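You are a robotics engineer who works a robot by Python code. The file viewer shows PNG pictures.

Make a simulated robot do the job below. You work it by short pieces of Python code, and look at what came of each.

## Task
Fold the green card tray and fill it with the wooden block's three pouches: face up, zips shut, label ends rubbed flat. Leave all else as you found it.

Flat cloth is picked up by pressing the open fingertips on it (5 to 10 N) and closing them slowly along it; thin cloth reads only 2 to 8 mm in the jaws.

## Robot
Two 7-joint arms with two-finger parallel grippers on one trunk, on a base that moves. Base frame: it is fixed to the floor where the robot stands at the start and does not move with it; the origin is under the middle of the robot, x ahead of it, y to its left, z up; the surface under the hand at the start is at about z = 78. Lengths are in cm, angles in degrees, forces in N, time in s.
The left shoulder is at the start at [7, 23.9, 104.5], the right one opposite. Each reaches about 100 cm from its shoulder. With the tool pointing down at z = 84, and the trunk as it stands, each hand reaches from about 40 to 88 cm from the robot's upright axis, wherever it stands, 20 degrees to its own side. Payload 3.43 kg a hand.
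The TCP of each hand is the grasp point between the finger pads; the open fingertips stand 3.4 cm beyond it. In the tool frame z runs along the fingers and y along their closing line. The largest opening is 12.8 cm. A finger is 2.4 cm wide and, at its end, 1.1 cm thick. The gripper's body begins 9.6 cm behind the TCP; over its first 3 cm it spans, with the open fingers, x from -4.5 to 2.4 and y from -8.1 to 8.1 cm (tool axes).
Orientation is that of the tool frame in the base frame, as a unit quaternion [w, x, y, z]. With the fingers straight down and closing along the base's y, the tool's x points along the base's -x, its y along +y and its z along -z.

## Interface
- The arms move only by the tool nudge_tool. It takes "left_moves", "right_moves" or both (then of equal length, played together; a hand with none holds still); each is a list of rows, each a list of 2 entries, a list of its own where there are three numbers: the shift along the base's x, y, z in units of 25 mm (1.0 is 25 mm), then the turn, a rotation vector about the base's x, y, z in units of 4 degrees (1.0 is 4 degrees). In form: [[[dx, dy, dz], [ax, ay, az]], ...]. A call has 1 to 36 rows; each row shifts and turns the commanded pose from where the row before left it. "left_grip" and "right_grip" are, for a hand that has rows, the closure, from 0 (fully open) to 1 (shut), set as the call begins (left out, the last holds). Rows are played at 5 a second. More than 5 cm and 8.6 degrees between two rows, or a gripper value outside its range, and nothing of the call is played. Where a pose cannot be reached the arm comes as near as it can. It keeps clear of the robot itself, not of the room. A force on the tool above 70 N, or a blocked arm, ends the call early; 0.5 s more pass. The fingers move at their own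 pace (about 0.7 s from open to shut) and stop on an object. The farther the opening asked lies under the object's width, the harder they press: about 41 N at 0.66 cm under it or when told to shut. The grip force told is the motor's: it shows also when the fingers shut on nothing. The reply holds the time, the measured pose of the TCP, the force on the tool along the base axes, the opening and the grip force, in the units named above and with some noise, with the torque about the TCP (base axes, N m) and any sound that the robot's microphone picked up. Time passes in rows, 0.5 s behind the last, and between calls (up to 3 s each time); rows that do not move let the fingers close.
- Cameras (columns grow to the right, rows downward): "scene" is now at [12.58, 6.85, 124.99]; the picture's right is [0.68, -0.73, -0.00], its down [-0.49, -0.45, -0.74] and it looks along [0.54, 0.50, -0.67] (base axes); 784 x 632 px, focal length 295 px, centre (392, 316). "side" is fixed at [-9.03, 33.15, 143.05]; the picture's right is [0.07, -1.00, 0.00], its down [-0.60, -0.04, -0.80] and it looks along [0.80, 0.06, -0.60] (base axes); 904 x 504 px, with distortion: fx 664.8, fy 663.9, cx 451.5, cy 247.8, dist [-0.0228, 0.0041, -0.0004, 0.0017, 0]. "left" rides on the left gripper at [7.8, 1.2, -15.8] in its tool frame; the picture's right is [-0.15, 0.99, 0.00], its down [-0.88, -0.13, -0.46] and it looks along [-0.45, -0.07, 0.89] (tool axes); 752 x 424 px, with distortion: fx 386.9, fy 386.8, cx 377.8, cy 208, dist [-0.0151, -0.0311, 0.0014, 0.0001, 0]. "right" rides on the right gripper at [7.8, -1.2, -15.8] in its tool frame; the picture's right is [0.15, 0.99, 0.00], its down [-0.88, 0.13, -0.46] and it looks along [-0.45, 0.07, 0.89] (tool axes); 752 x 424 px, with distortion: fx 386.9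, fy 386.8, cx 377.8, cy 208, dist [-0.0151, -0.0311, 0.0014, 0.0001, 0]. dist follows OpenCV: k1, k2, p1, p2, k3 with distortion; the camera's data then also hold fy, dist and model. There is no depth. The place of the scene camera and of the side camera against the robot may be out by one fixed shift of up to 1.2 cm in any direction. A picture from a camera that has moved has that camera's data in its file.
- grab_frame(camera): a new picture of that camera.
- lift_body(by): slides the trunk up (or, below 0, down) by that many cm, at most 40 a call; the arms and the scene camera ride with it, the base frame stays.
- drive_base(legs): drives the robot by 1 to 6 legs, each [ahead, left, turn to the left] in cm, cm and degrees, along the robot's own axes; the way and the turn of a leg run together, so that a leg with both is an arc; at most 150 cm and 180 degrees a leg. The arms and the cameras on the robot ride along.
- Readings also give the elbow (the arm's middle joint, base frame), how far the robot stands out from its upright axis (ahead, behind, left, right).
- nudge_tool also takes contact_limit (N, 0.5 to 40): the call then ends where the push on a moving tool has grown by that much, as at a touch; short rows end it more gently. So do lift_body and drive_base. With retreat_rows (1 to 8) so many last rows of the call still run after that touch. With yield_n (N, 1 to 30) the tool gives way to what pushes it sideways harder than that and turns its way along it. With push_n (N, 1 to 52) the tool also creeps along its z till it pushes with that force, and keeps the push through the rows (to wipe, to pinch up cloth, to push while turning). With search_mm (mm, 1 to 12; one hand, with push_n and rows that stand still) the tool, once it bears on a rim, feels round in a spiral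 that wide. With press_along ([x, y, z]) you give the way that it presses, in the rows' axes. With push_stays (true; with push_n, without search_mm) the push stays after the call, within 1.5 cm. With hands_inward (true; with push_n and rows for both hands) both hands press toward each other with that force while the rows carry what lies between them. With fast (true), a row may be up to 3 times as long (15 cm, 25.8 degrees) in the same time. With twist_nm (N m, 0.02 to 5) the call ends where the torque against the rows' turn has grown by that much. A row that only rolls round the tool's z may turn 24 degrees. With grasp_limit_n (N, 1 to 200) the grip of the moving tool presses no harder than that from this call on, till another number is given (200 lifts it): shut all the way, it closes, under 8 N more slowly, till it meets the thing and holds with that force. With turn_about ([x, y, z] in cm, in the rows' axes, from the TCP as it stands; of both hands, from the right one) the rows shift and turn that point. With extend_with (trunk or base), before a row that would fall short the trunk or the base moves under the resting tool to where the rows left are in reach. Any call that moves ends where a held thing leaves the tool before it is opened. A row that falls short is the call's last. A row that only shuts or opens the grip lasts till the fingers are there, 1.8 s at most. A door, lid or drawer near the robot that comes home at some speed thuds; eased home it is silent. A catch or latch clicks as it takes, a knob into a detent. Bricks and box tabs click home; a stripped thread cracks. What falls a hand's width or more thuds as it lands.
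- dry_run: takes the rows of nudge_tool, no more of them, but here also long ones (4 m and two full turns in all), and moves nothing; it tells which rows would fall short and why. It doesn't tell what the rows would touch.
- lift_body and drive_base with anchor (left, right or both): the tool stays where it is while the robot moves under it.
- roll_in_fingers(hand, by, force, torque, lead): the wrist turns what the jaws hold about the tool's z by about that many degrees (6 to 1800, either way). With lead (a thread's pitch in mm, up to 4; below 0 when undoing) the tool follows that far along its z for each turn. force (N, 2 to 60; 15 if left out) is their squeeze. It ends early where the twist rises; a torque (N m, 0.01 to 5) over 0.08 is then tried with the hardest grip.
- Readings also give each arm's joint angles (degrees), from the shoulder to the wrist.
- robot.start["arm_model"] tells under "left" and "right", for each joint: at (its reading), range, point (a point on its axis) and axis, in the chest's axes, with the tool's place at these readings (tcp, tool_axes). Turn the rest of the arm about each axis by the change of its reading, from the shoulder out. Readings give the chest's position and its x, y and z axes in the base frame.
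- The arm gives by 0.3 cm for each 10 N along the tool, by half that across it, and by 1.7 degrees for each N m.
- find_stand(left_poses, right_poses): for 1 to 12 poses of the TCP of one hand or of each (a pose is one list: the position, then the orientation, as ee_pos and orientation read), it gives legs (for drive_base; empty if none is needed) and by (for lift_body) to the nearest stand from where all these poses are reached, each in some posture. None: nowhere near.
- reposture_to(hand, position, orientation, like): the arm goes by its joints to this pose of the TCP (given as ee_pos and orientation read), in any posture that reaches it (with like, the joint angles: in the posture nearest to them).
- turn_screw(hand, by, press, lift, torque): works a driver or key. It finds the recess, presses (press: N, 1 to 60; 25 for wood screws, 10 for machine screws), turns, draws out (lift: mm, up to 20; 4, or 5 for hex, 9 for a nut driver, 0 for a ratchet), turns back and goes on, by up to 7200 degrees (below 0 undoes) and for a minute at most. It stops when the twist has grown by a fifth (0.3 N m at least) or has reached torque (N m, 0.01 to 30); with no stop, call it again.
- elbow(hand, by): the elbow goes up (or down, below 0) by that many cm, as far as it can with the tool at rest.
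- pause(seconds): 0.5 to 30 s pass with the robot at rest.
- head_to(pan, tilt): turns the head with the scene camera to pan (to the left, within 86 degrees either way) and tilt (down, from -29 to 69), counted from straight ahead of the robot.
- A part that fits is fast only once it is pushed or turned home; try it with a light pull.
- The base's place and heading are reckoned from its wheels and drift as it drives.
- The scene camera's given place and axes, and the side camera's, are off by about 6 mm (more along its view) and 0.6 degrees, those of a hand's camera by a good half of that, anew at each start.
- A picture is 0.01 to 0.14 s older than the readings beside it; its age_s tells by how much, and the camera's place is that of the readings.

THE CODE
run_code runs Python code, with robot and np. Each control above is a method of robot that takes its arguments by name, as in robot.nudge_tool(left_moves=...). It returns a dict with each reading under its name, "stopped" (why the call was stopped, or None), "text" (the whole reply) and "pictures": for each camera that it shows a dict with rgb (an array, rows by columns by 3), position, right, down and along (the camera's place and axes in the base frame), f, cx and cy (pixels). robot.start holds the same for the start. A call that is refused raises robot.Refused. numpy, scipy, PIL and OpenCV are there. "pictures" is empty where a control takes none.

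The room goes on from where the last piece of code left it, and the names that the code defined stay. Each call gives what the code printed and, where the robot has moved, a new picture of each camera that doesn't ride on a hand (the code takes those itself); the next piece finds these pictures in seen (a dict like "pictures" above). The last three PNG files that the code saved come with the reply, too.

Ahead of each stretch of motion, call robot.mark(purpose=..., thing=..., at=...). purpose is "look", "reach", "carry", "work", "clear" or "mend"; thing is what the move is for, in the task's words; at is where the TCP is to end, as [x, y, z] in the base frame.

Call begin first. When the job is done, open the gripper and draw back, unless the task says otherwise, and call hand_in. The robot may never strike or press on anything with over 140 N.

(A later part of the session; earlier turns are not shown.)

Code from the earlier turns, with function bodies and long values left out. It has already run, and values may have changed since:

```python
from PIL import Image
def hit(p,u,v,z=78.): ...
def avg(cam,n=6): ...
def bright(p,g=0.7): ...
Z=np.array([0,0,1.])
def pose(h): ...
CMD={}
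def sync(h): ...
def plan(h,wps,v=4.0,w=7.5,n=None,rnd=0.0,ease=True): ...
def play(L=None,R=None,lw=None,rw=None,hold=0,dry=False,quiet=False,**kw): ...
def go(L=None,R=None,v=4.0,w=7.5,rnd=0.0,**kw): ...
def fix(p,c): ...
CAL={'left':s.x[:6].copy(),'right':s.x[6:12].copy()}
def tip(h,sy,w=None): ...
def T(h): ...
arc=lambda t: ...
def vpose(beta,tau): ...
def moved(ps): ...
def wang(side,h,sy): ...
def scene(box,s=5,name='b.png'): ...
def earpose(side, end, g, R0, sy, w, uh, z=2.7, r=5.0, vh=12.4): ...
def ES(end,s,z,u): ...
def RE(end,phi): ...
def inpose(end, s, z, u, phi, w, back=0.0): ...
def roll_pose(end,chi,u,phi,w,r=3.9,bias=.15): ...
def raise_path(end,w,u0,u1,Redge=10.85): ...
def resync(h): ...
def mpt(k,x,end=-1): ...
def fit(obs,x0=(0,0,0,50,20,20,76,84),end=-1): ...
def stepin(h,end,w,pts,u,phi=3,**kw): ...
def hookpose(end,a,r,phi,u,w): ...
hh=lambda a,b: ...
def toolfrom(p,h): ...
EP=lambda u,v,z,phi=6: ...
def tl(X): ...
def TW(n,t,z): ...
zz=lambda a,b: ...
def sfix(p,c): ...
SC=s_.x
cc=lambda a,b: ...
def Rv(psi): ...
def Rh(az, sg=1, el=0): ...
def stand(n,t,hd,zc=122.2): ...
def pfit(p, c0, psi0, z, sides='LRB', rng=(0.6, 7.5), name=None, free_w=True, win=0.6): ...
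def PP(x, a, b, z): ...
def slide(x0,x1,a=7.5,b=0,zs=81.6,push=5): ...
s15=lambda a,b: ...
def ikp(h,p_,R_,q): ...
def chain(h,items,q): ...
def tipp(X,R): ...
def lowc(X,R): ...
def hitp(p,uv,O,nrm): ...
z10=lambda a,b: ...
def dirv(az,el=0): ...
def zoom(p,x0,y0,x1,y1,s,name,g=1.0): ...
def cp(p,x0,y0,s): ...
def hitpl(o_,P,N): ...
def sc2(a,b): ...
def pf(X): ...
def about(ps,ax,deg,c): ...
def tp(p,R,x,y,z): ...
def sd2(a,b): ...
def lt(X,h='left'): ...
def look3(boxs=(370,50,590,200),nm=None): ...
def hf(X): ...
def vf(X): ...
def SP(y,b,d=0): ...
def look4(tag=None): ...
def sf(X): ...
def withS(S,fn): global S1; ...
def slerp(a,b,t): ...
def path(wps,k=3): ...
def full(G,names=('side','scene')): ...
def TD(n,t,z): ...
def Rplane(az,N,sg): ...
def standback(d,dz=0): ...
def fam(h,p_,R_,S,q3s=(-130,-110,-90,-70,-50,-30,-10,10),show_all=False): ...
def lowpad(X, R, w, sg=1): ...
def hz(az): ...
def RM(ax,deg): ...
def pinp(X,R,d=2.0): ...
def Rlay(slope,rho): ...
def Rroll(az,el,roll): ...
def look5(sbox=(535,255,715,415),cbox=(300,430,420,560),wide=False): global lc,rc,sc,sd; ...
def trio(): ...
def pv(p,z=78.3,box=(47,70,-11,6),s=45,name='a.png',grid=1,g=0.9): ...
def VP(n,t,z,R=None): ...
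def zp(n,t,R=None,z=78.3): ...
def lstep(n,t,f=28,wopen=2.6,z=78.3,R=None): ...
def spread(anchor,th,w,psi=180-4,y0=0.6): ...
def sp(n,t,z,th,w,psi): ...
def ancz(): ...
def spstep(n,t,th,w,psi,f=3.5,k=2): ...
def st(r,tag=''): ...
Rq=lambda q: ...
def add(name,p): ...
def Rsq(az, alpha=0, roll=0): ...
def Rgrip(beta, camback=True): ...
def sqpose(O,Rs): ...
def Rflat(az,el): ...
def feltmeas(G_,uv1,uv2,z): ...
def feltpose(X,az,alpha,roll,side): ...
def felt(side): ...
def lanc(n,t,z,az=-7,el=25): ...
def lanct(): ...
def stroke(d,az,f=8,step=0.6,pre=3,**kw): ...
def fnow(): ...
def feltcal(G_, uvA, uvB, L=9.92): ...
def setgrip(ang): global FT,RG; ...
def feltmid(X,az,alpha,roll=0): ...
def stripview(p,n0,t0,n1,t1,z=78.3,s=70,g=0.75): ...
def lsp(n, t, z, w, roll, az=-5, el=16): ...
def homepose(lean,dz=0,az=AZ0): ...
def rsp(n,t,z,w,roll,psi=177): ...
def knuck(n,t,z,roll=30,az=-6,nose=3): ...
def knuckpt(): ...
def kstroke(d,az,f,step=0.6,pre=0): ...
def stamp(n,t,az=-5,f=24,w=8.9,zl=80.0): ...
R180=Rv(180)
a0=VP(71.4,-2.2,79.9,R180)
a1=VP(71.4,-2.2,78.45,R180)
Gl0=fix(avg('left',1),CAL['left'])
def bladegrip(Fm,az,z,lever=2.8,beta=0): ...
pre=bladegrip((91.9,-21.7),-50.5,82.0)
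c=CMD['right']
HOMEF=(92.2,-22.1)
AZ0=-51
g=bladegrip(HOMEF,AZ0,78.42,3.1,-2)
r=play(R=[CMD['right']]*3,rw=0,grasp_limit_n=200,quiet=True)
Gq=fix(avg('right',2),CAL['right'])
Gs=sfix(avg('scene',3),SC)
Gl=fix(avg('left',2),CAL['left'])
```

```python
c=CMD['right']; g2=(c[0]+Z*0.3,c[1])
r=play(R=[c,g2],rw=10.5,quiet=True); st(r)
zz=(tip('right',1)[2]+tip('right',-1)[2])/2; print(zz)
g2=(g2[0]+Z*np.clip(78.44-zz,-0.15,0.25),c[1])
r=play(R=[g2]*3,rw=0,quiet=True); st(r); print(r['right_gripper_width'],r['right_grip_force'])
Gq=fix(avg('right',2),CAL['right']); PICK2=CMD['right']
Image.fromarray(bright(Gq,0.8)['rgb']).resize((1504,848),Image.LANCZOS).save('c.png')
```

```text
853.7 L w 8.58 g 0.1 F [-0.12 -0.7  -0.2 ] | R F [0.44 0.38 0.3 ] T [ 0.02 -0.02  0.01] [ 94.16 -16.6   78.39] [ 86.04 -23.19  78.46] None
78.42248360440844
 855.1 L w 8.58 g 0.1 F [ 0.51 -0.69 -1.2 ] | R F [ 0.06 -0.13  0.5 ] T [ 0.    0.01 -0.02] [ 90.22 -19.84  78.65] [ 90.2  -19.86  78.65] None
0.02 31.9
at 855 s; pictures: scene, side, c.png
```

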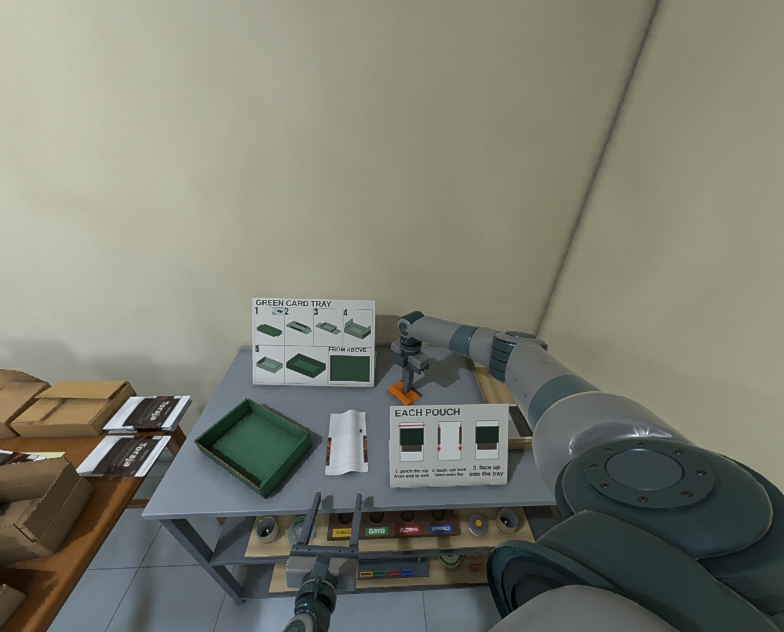

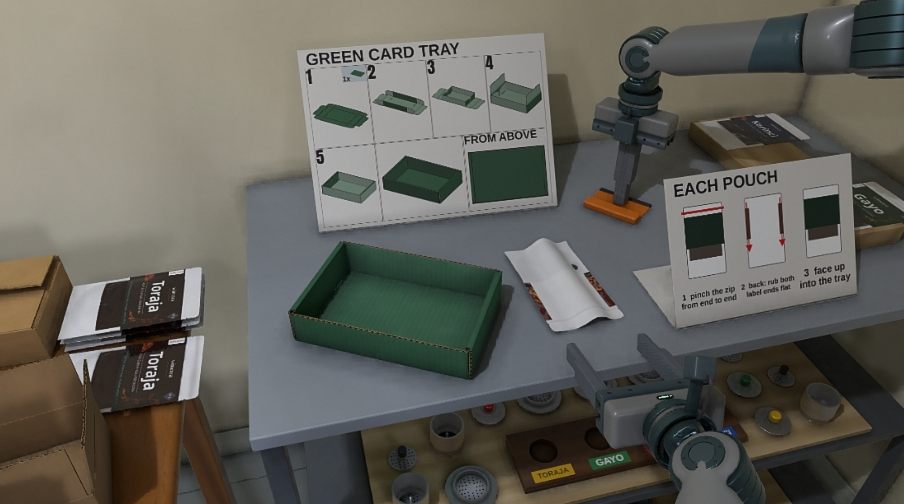

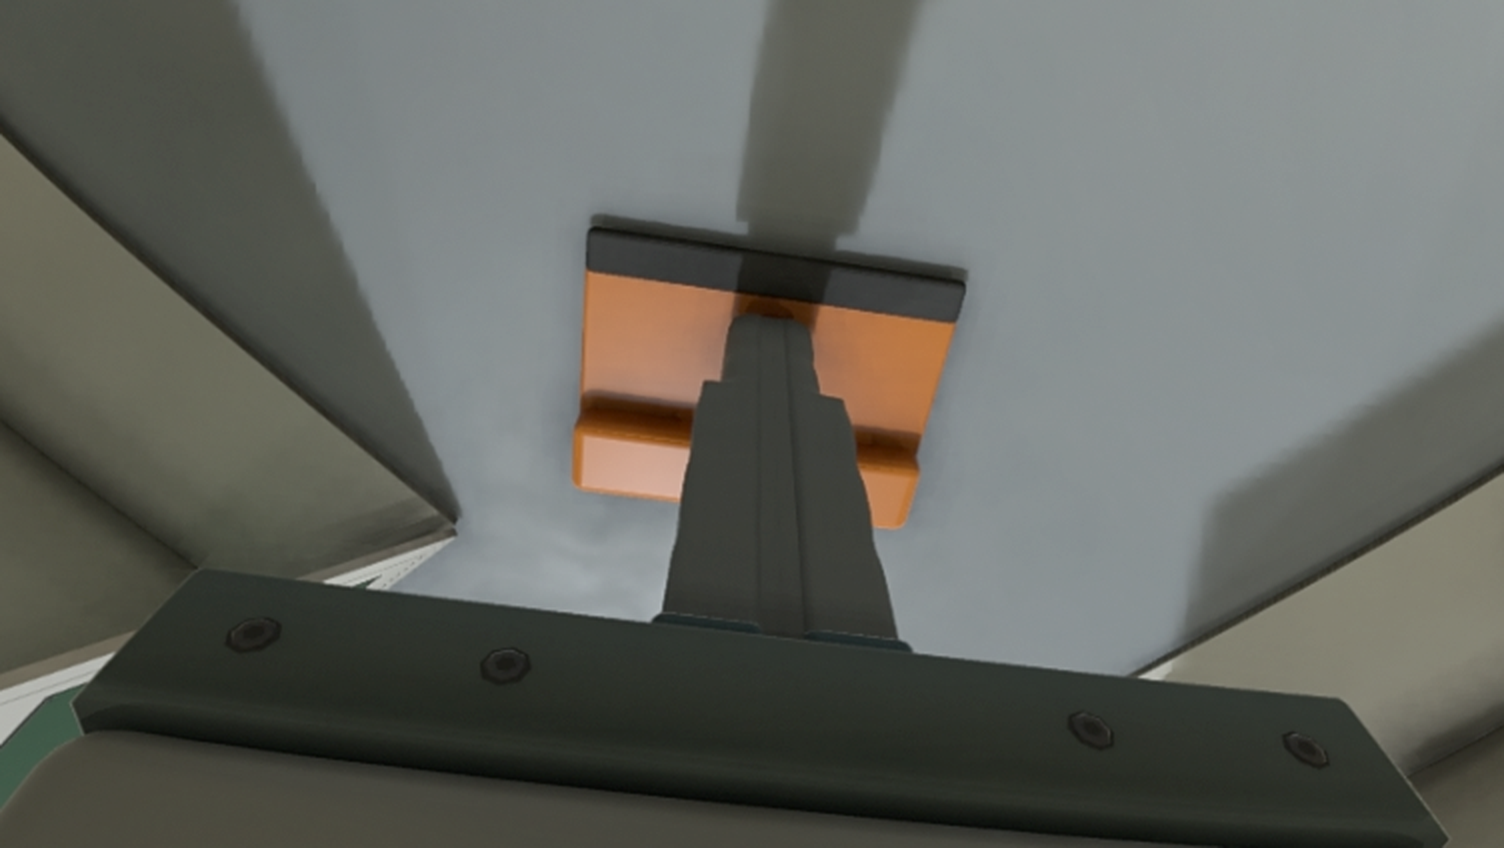

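```python
c=CMD['right']
robot.mark(purpose='mend',thing='squeegee, grip it',at=list(map(float,c[0]-Z*0.4)))
r=play(R=[(c[0]+Z*0.1,c[1])]*3,rw=11.0,quiet=True); print(r['right_gripper_width'])
g2=bladegrip(HOMEF,AZ0,78.36,3.1,-2)
r=play(R=[g2]*3,quiet=True); st(r)
r=play(R=[g2]*2,rw=0,quiet=True); st(r); print(r['right_gripper_width'],r['right_grip_force'])
Gq=fix(avg('right',2),CAL['right']); PICK2=CMD['right']
Image.fromarray(bright(Gq,0.8)['rgb']).resize((1504,848),Image.LANCZOS).save('c.png')
```

```text
10.98
 856.8 L w 8.58 g 0.0 F [ 0.04 -0.85 -0.5 ] | R F [ 0.48 -0.47  0.  ] T [ 0.03 -0.02  0.03] [ 94.42 -16.33  78.12] [ 85.89 -23.25  78.14] None
 858.3 L w 8.58 g 0.1 F [ 0.6  -0.09  0.1 ] | R F [0.06 0.51 0.9 ] T [-0.01 -0.03  0.  ] [ 94.09 -16.66  78.16] [ 86.41 -22.87  78.19] None
9.87 40.9
at 858 s; pictures: scene, side, c.png
```

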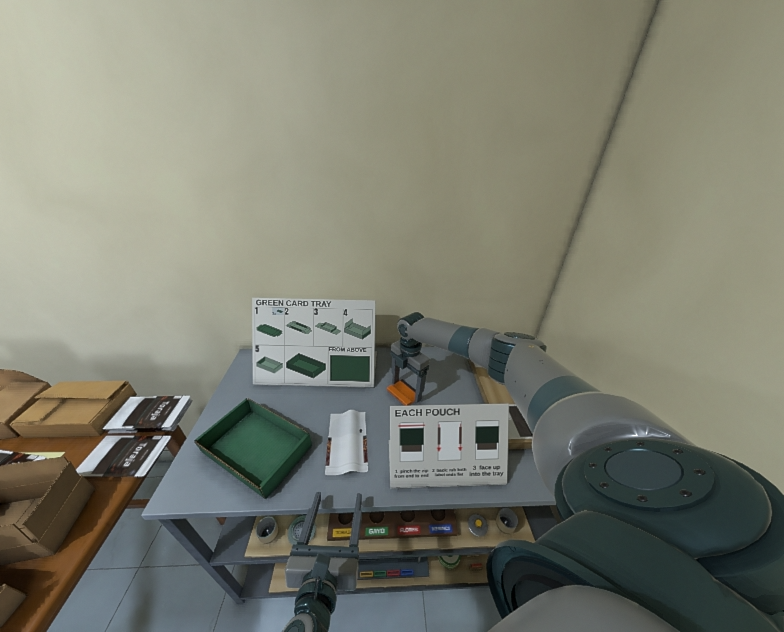

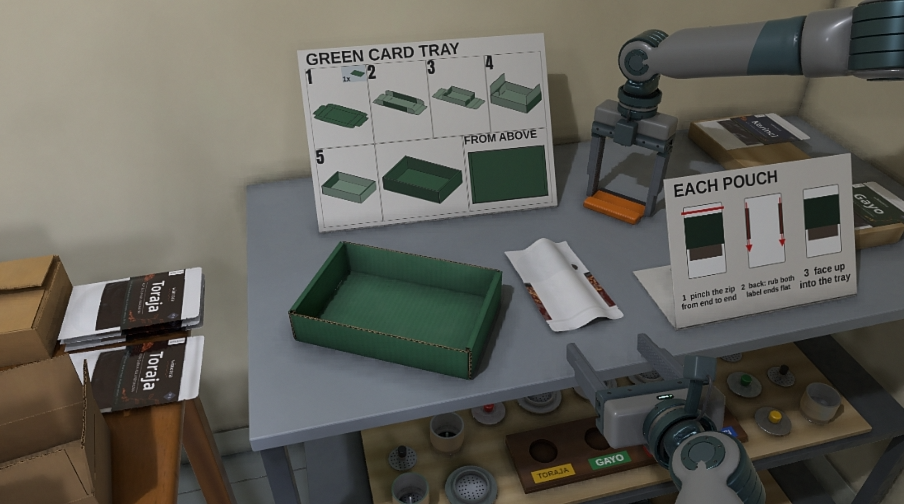

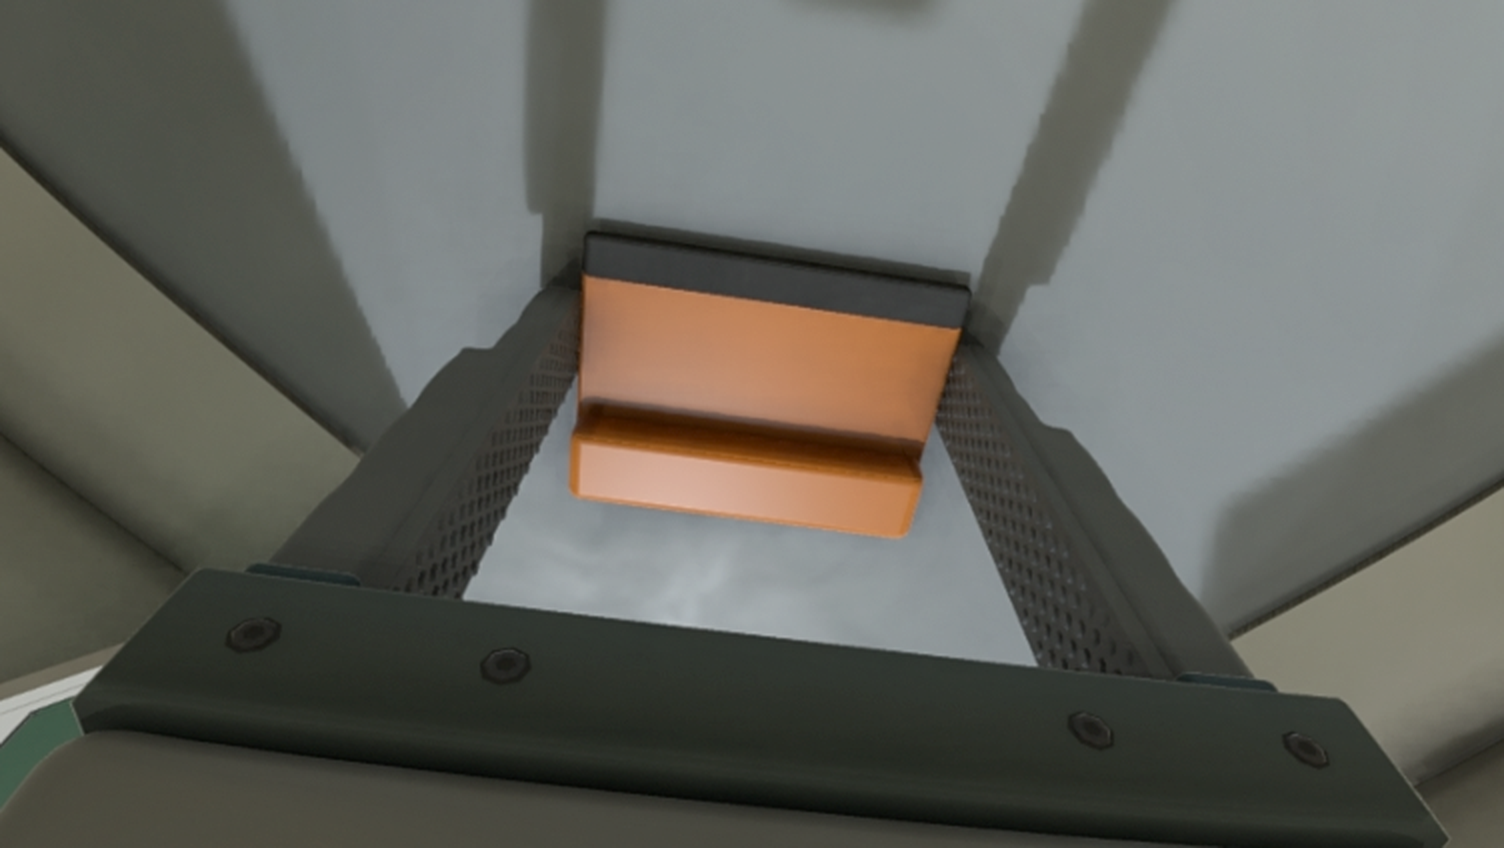

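```python
p_,R_=pose('right'); a=hit(Gq,586/2,231/2,78.33); b=hit(Gq,971/2,287/2,78.33); print(tl(a),tl(b))
FT=R_.T@((a+b)/2-0.3*Z-p_); RG=Rgrip(-2,False); print(FT)
hovB=feltpose(TW(64.9,4.7,80.6),182.5,3,1.5,-1)
c=CMD['right']
turn=[(c[0]+Z*3,c[1]),tipp(TW(86,-13,85),Rsq(-62,6)@RG),tipp(TW(79,-4,87),Rsq(-110,8)@RG),tipp(TW(72,-1,85.5),Rsq(-160,8)@RG),hovB]
LA=lanc(63.2,-1.15,80.3,2.5,16)
go(L=[LA],R=turn,v=3.5,w=7,rnd=3,dry=True)
robot.mark(purpose='carry',thing='squeegee to the label ends',at=list(map(float,hovB[0])))
r=go(L=[LA],R=turn,v=3.5,w=7,rnd=3,quiet=True); st(r); print(felt(-1),felt(1),lanct(),r['right_joint angles'],r['right_gripper_width'])
Gq=fix(avg('right',2),CAL['right']); Gl=fix(avg('left',1),CAL['left'])
Image.fromarray(np.hstack([pv(Gq,box=(58,78,-10,8),s=38,name=None),pv(Gl,box=(58,78,-10,8),s=38,name=None)])).save('a.png')
```

```text
[ 95.7  -18.97  78.33] [ 88.07 -25.15  78.33]
[2.82 0.17 3.44]
every row is in reach
 863.0 L w 8.58 g 0.1 F [0.75 0.39 0.4 ] | R F [-0.29  0.09 -0.7 ] T [ 0.04  0.05 -0.01] [68.17 -5.12 80.9 ] [67.77  4.74 80.67] None
[64.97  4.81 80.39] [65.37 -5.08 80.62] (array([62.74,  3.14, 79.6 ]), array([63.16, -5.43, 79.61])) [37.3, 35.1, -52.8, 99.1, 44.5, -96.3, 79.3] 9.87
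at 864 s; pictures: scene, side, a.png
```

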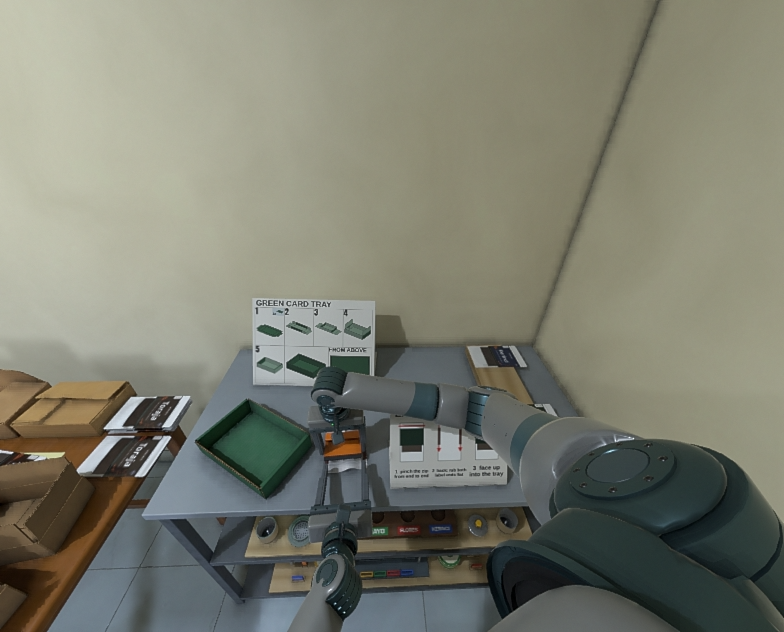

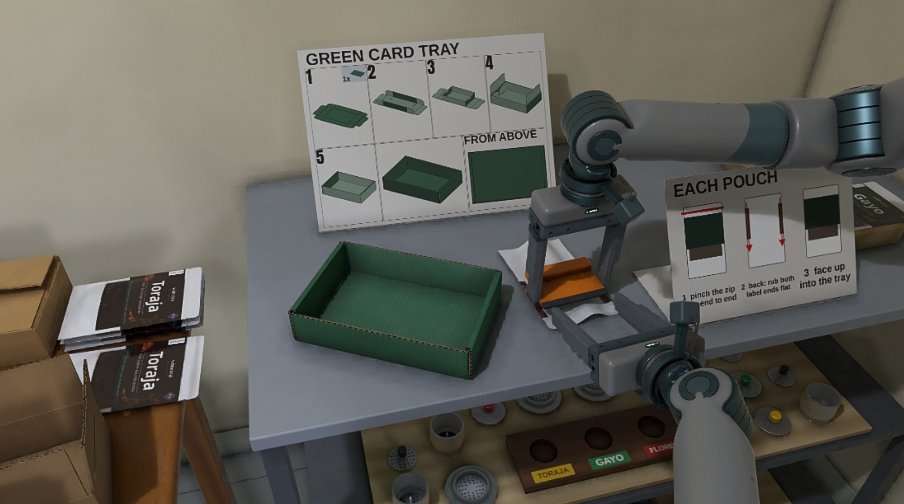

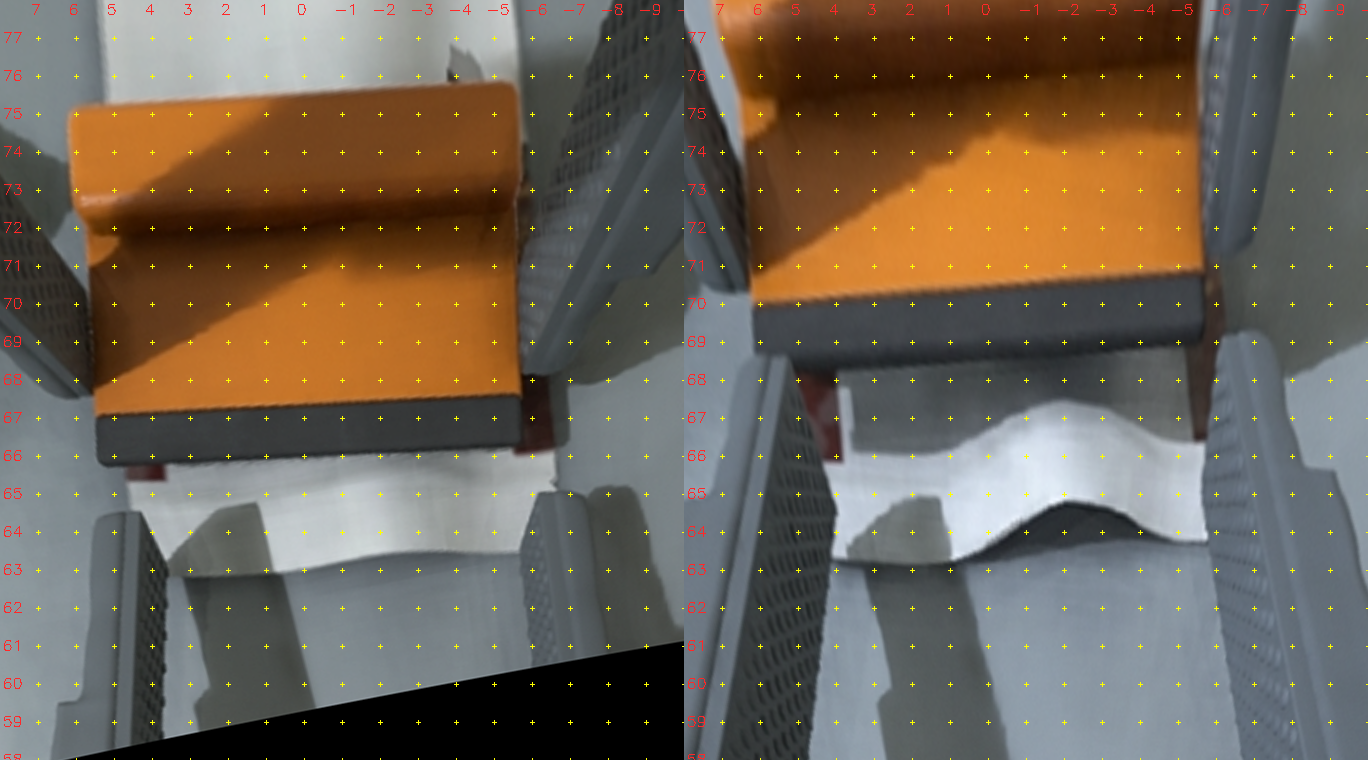

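```python
stB=feltpose(TW(65.05,4.7,78.55),183.3,0,1.5,-1)
robot.mark(purpose='work',thing='label end, rub it flat',at=list(map(float,stB[0]+hz(3.3)*11)))
r=go(R=[stB],v=0.6,quiet=True); st(r); print(felt(-1),felt(1))
ap=lanc(64.6,-0.85,78.9,3.3,16)
r=play(L=[lanc(64.2,-0.85,80.0,3.3,16),lanc(64.55,-0.85,79.4,3.3,16),ap],quiet=True); st(r); print(lanct())
Gq0=fix(avg('right',1),CAL['right'])
r=play(L=[CMD['left']]*3,push_n=10,press_along=[0,0,-1],push_stays=True,quiet=True); st(r); print(lanct())
r=stroke(4.0,3.3,f=20,step=0.6,pre=3)
Gq=fix(avg('right',1),CAL['right']); Gl=fix(avg('left',1),CAL['left'])
Image.fromarray(np.hstack([pv(Gq0,box=(60,80,-9,8),s=38,name=None),pv(Gq,box=(60,80,-9,8),s=38,name=None)])).save('a.png')
zoom(Gl,250,60,560,240,4.5,'b.png',0.9)
```

```text
865.4 L w 8.58 g 0.1 F [-0.2   1.01  0.8 ] | R F [-0.75 -0.39 -0.4 ] T [-0.01  0.    0.01] [68.43 -5.31 78.86] [67.82  4.54 78.66] None
[65.    4.55 78.53] [65.61 -5.33 78.73]
 866.5 L w 8.58 g 0.1 F [ 0.17 -0.79 -0.1 ] | R F [ 0.85  0.67 -0.3 ] T [0.   0.   0.04] [68.39 -5.31 78.86] [67.81  4.54 78.68] None
(array([64.09,  3.24, 78.17]), array([64.64, -5.32, 78.17]))
 867.2 L w 8.54 g 0.1 F [-0.1   0.35 11.  ] | R F [-0.37 -0.51 -1.5 ] T [ 0.02 -0.01  0.02] [68.42 -5.22 78.84] [67.84  4.63 78.66] None
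(array([64.19,  3.22, 78.05]), array([64.72, -5.31, 78.03]))
 870.0 L w 8.47 g 0.2 F [ 2.28 -0.42  8.5 ] | R F [-3.12 -0.89 18.  ] T [0.01 0.25 0.  ] [72.14 -4.8  78.19] [71.54  5.05 78.07] None
[68.72  5.06 77.97] [69.33 -4.82 78.09] (array([64.23,  3.17, 78.05]), array([64.76, -5.28, 78.04]))
at 871 s; pictures: scene, side, a.png, b.png
```

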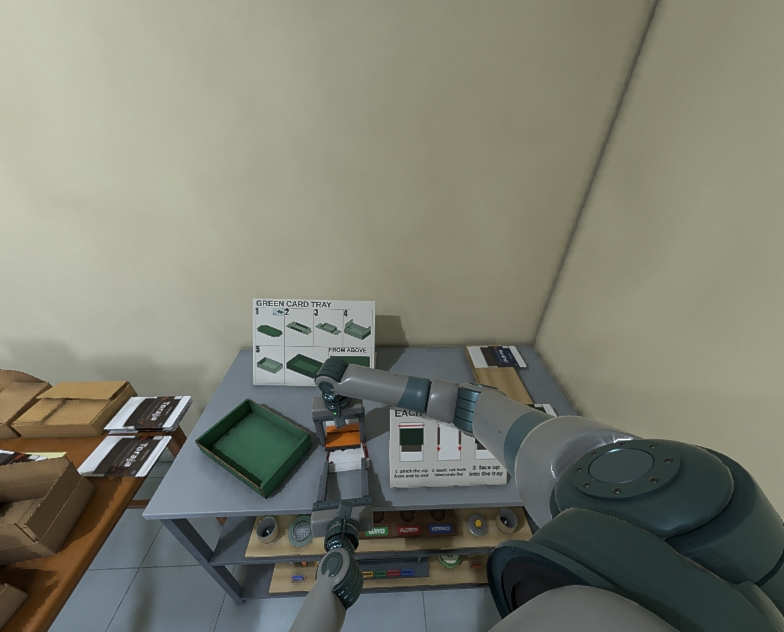

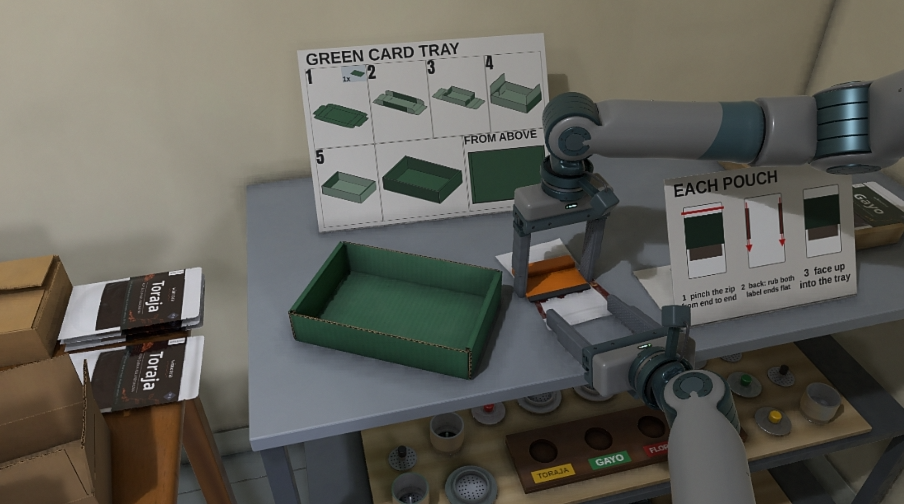

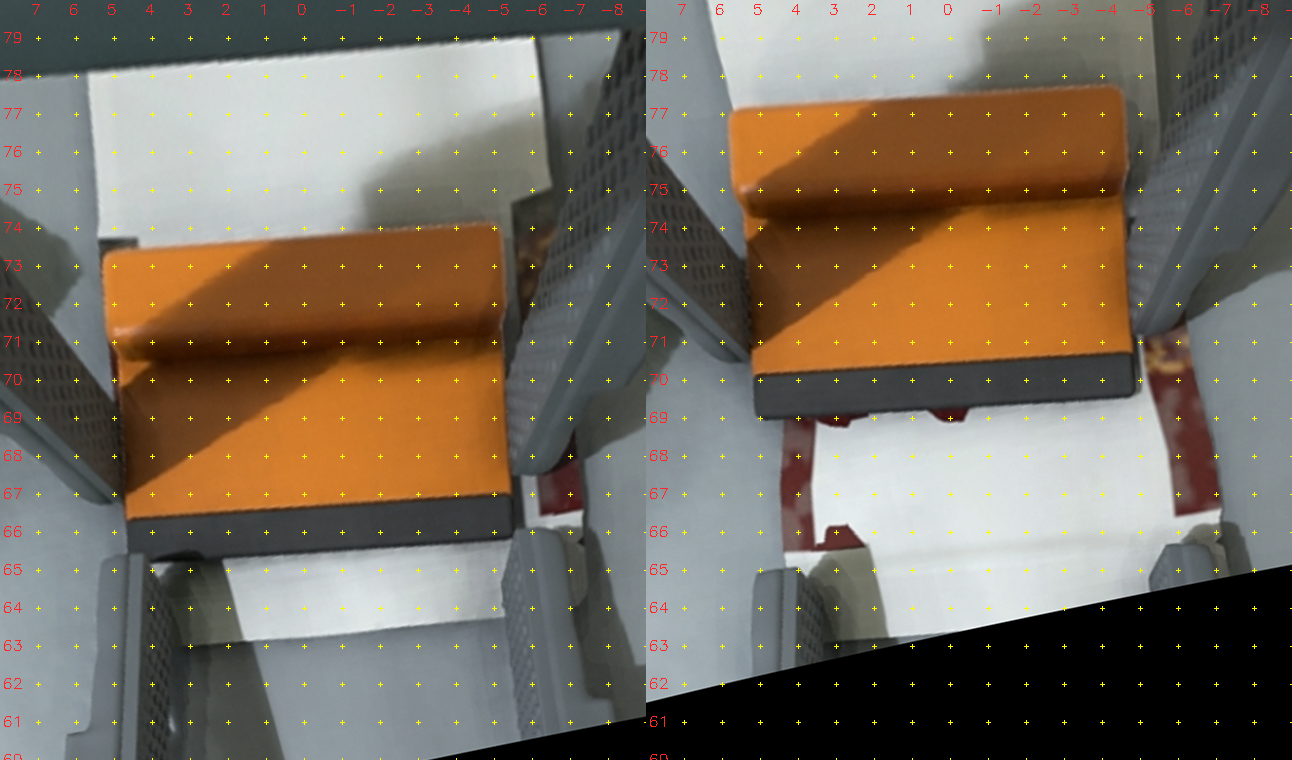

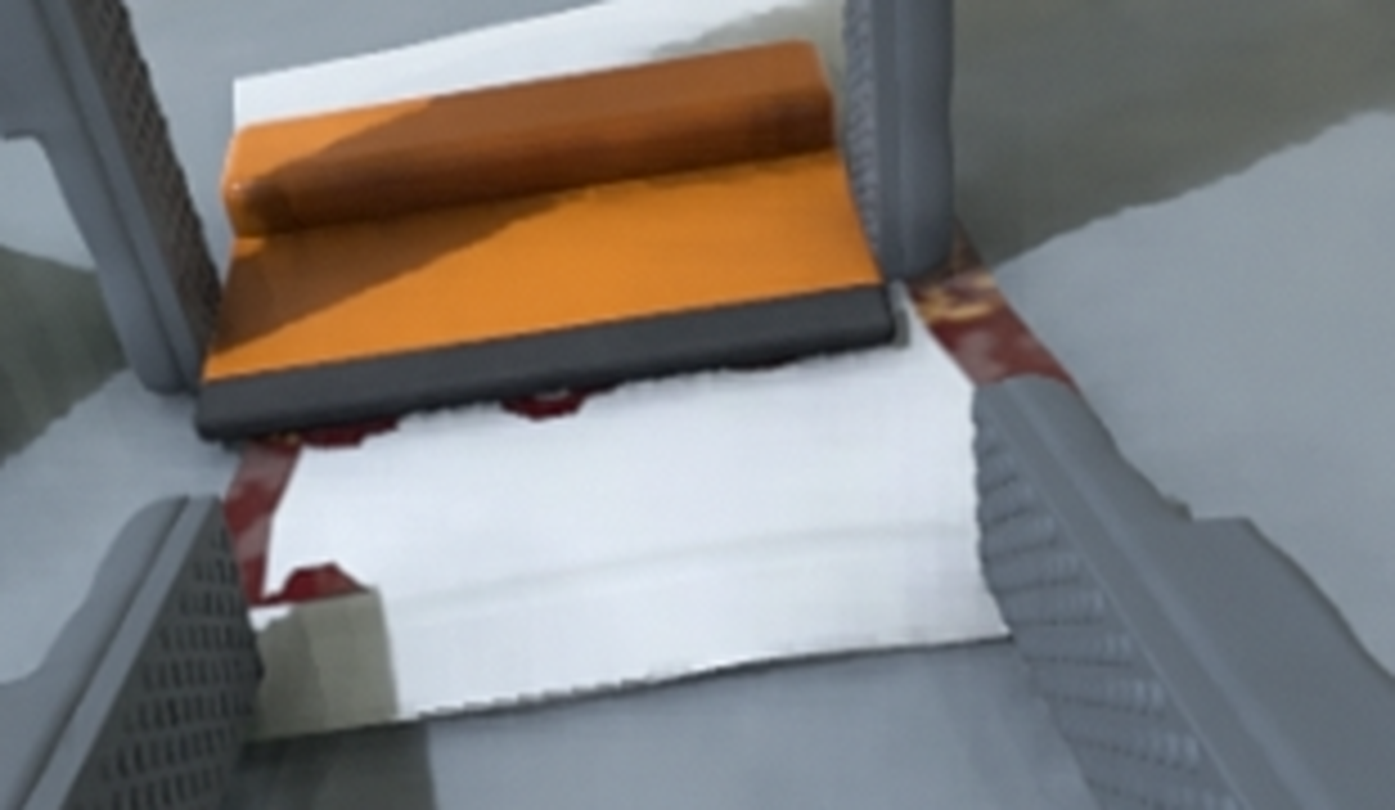

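```python
r=stroke(7.8,1.5,f=20,step=0.65,pre=0)
Gl=fix(avg('left',1),CAL['left'])
zoom(Gl,250,40,560,220,4.5,'b.png',0.9)
pv(Gl,box=(60,80,-9,8),s=42)
```

```text
874.3 L w 8.55 g 0.1 F [-0.29  0.09 10.8 ] | R F [-3.99 -8.17 18.2 ] T [0.4  0.36 0.18] [80.12 -4.92 78.34] [79.49  4.93 78.19] None
[76.67  4.94 78.07] [77.3  -4.94 78.22] (array([64.15,  3.25, 78.12]), array([64.7 , -5.28, 78.1 ]))
at 875 s; pictures: scene, side, b.png, a.png
```

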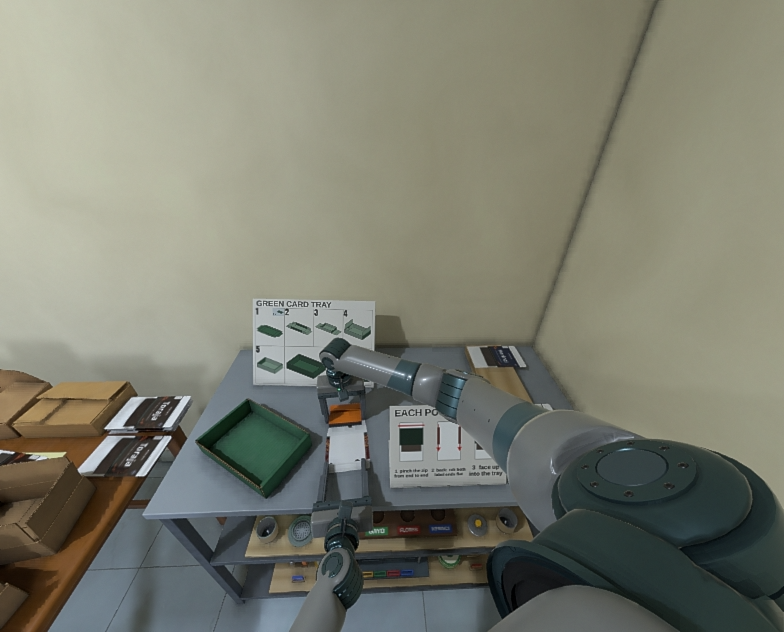

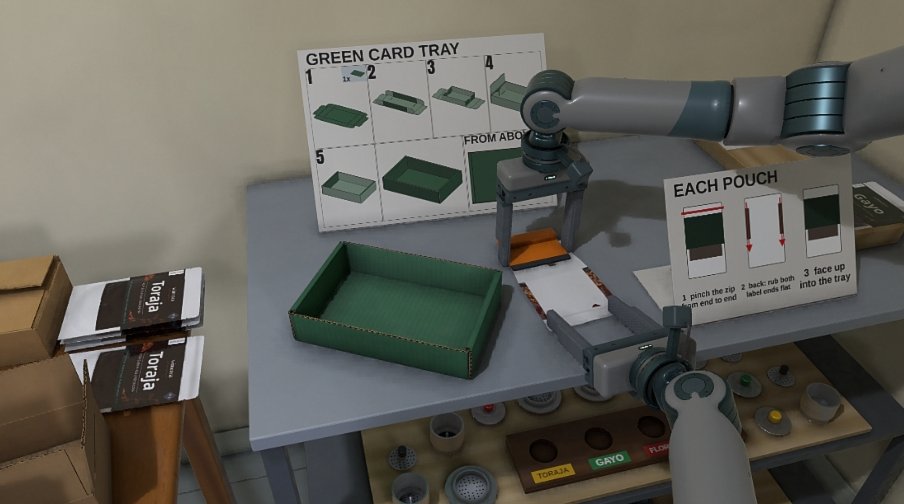

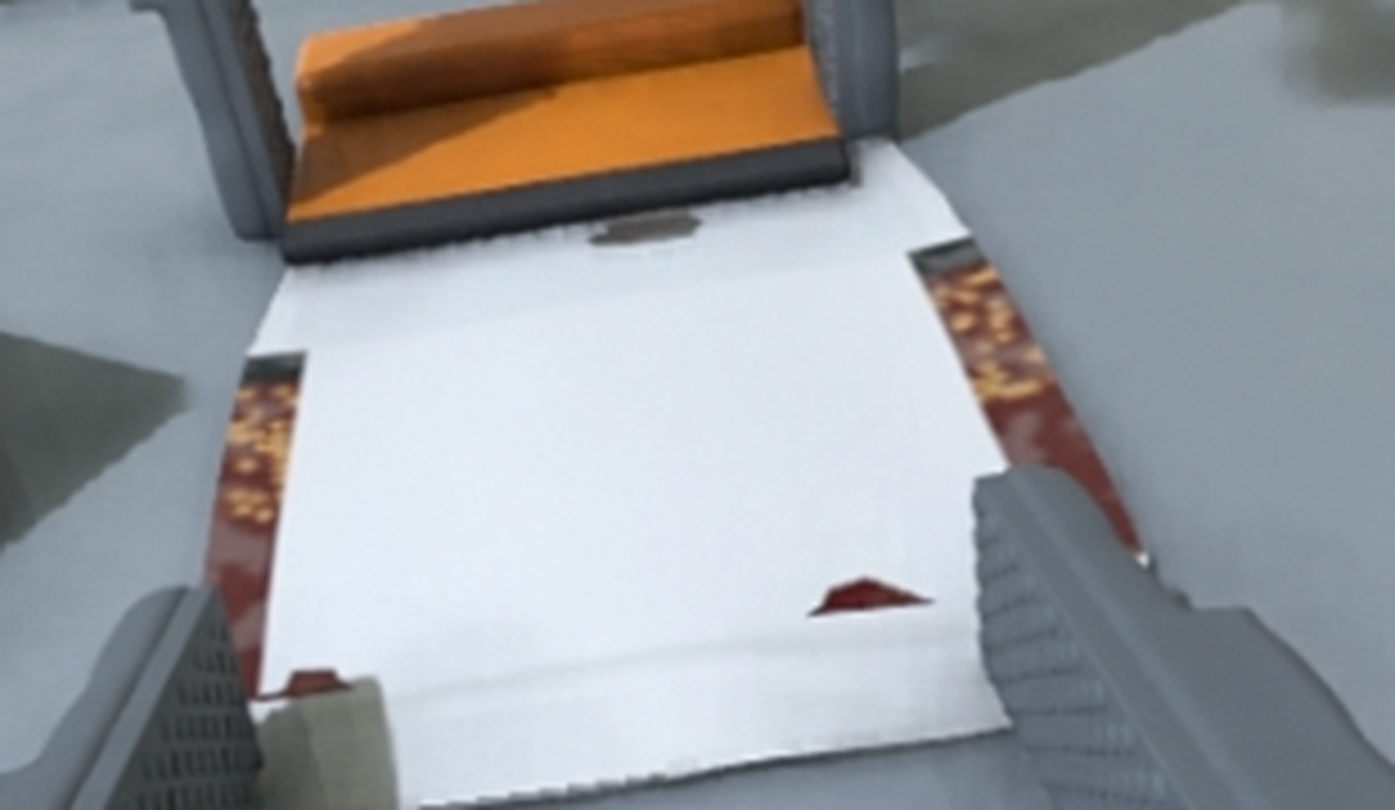

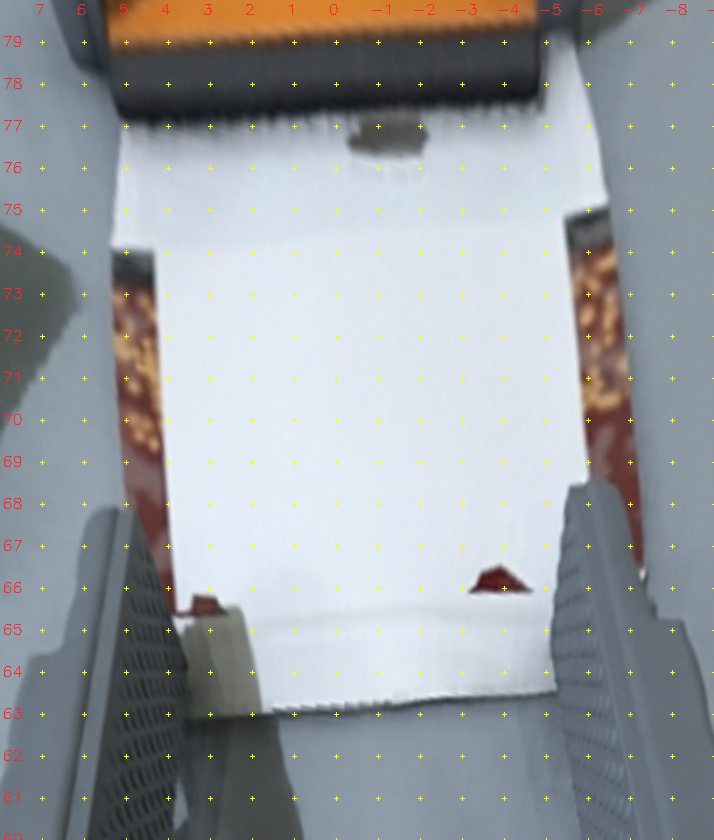

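```python
c=CMD['right']; f0=felt(-1)
def fp(n,z=None): return feltpose(TW(n,4.45+(n-65)*0.045,f0[2]+0.25 if z is None else z),183.0,0,1.2,-1)
ns=list(np.linspace(f0[0],65.0,10)[1:])+list(np.linspace(65.0,75.5,9)[1:])
robot.mark(purpose='work',thing='label end, rub it flat',at=list(map(float,fp(75.5)[0])))
r=play(R=[fp(n,f0[2]) for n in ns],push_n=18,press_along=[0,0,-1],quiet=True); st(r); print(felt(-1),felt(1))
Gl=fix(avg('left',1),CAL['left']); A1=pv(Gl,box=(60,80,-9,8),s=42,name=None,grid=0)
Image.fromarray(A1).save('a.png')
```

```text
879.0 L w 8.52 g 0.1 F [-0.95 -2.32 10.3 ] | R F [-5.26 -7.24 19.2 ] T [0.1  0.39 0.37] [78.84 -4.95 78.21] [78.25  4.9  78.01] None
[75.43  4.92 77.88] [76.02 -4.96 78.08]
at 879 s; pictures: scene, side, a.png
```

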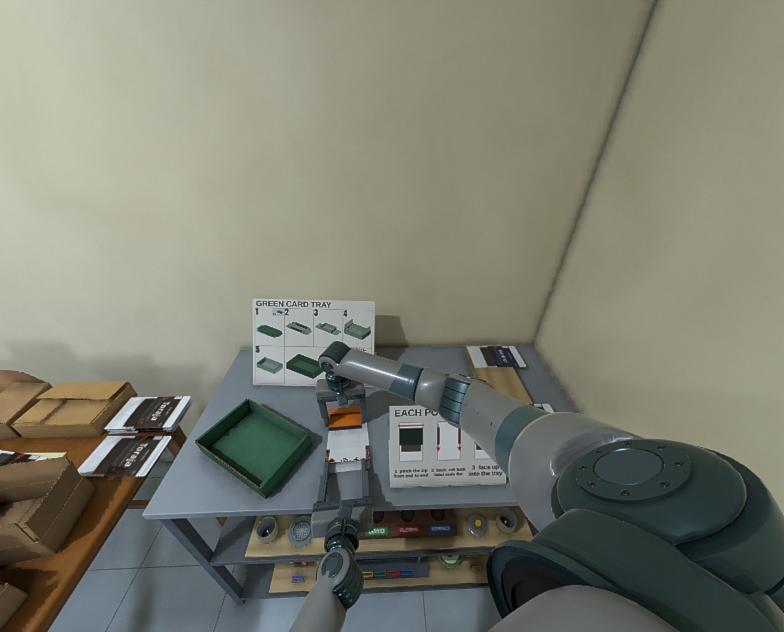

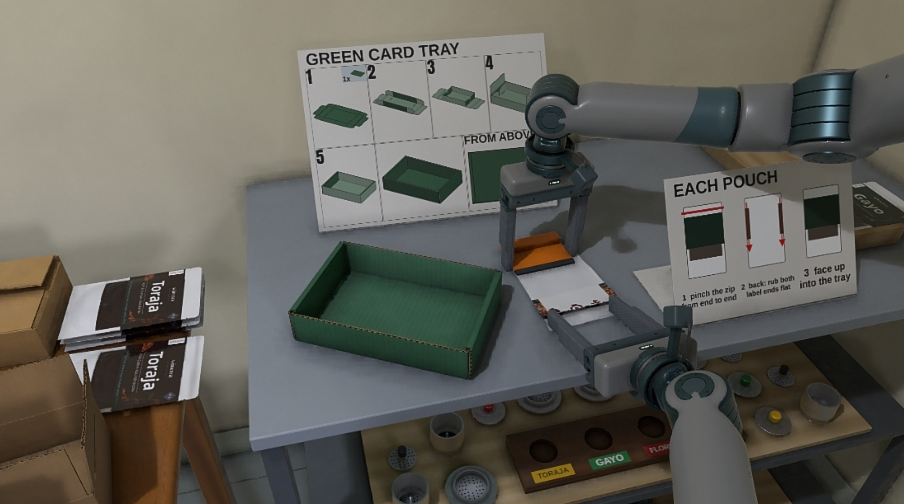

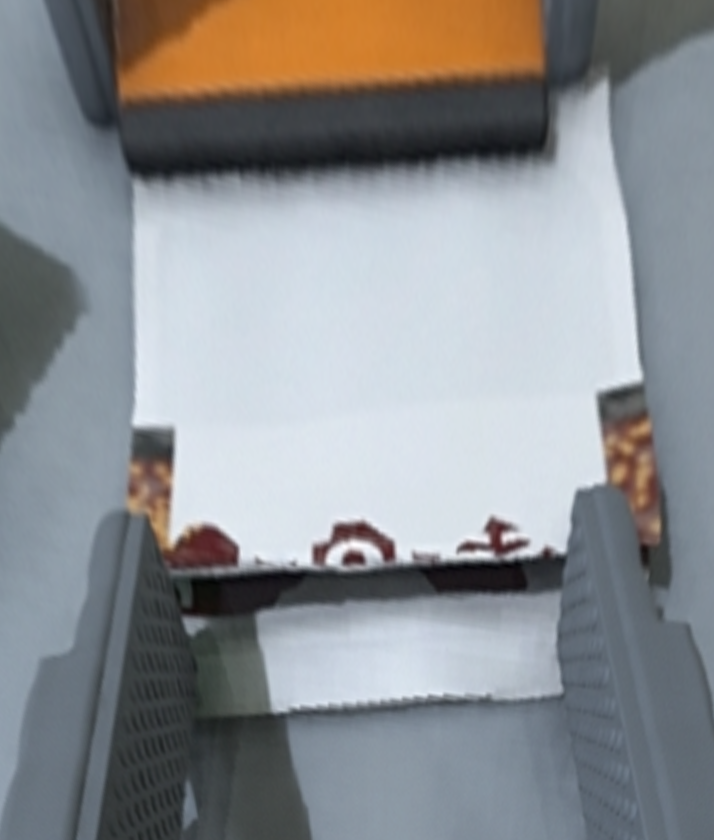

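```python
zoom(avg('side',1),490,230,650,350,7,'c.png',0.9)
sync('left'); c=CMD['left']
tg=(c[0]-hz(3)*4.3,c[1])
robot.mark(purpose='mend',thing='pouch, pull the fold out',at=list(map(float,tg[0])))
r=play(L=plan('left',[tg],n=8),push_n=7,press_along=[0,0,-1],quiet=True); st(r); print(lanct())
Gl=fix(avg('left',1),CAL['left']); pv(Gl,box=(56,80,-9,8),s=36)
zoom(Gl,250,40,560,240,4.5,'b.png',0.9)
```

```text
881.5 L w 8.56 g 0.1 F [0.66 0.42 7.3 ] | R F [-2.92 -4.84 17.8 ] T [-0.15  0.25  0.17] [78.89 -4.9  78.24] [78.36  4.96 78.05] None
(array([60.07,  2.91, 78.13]), array([60.57, -5.63, 78.14]))
at 882 s; pictures: scene, side, c.png, a.png, b.png
```

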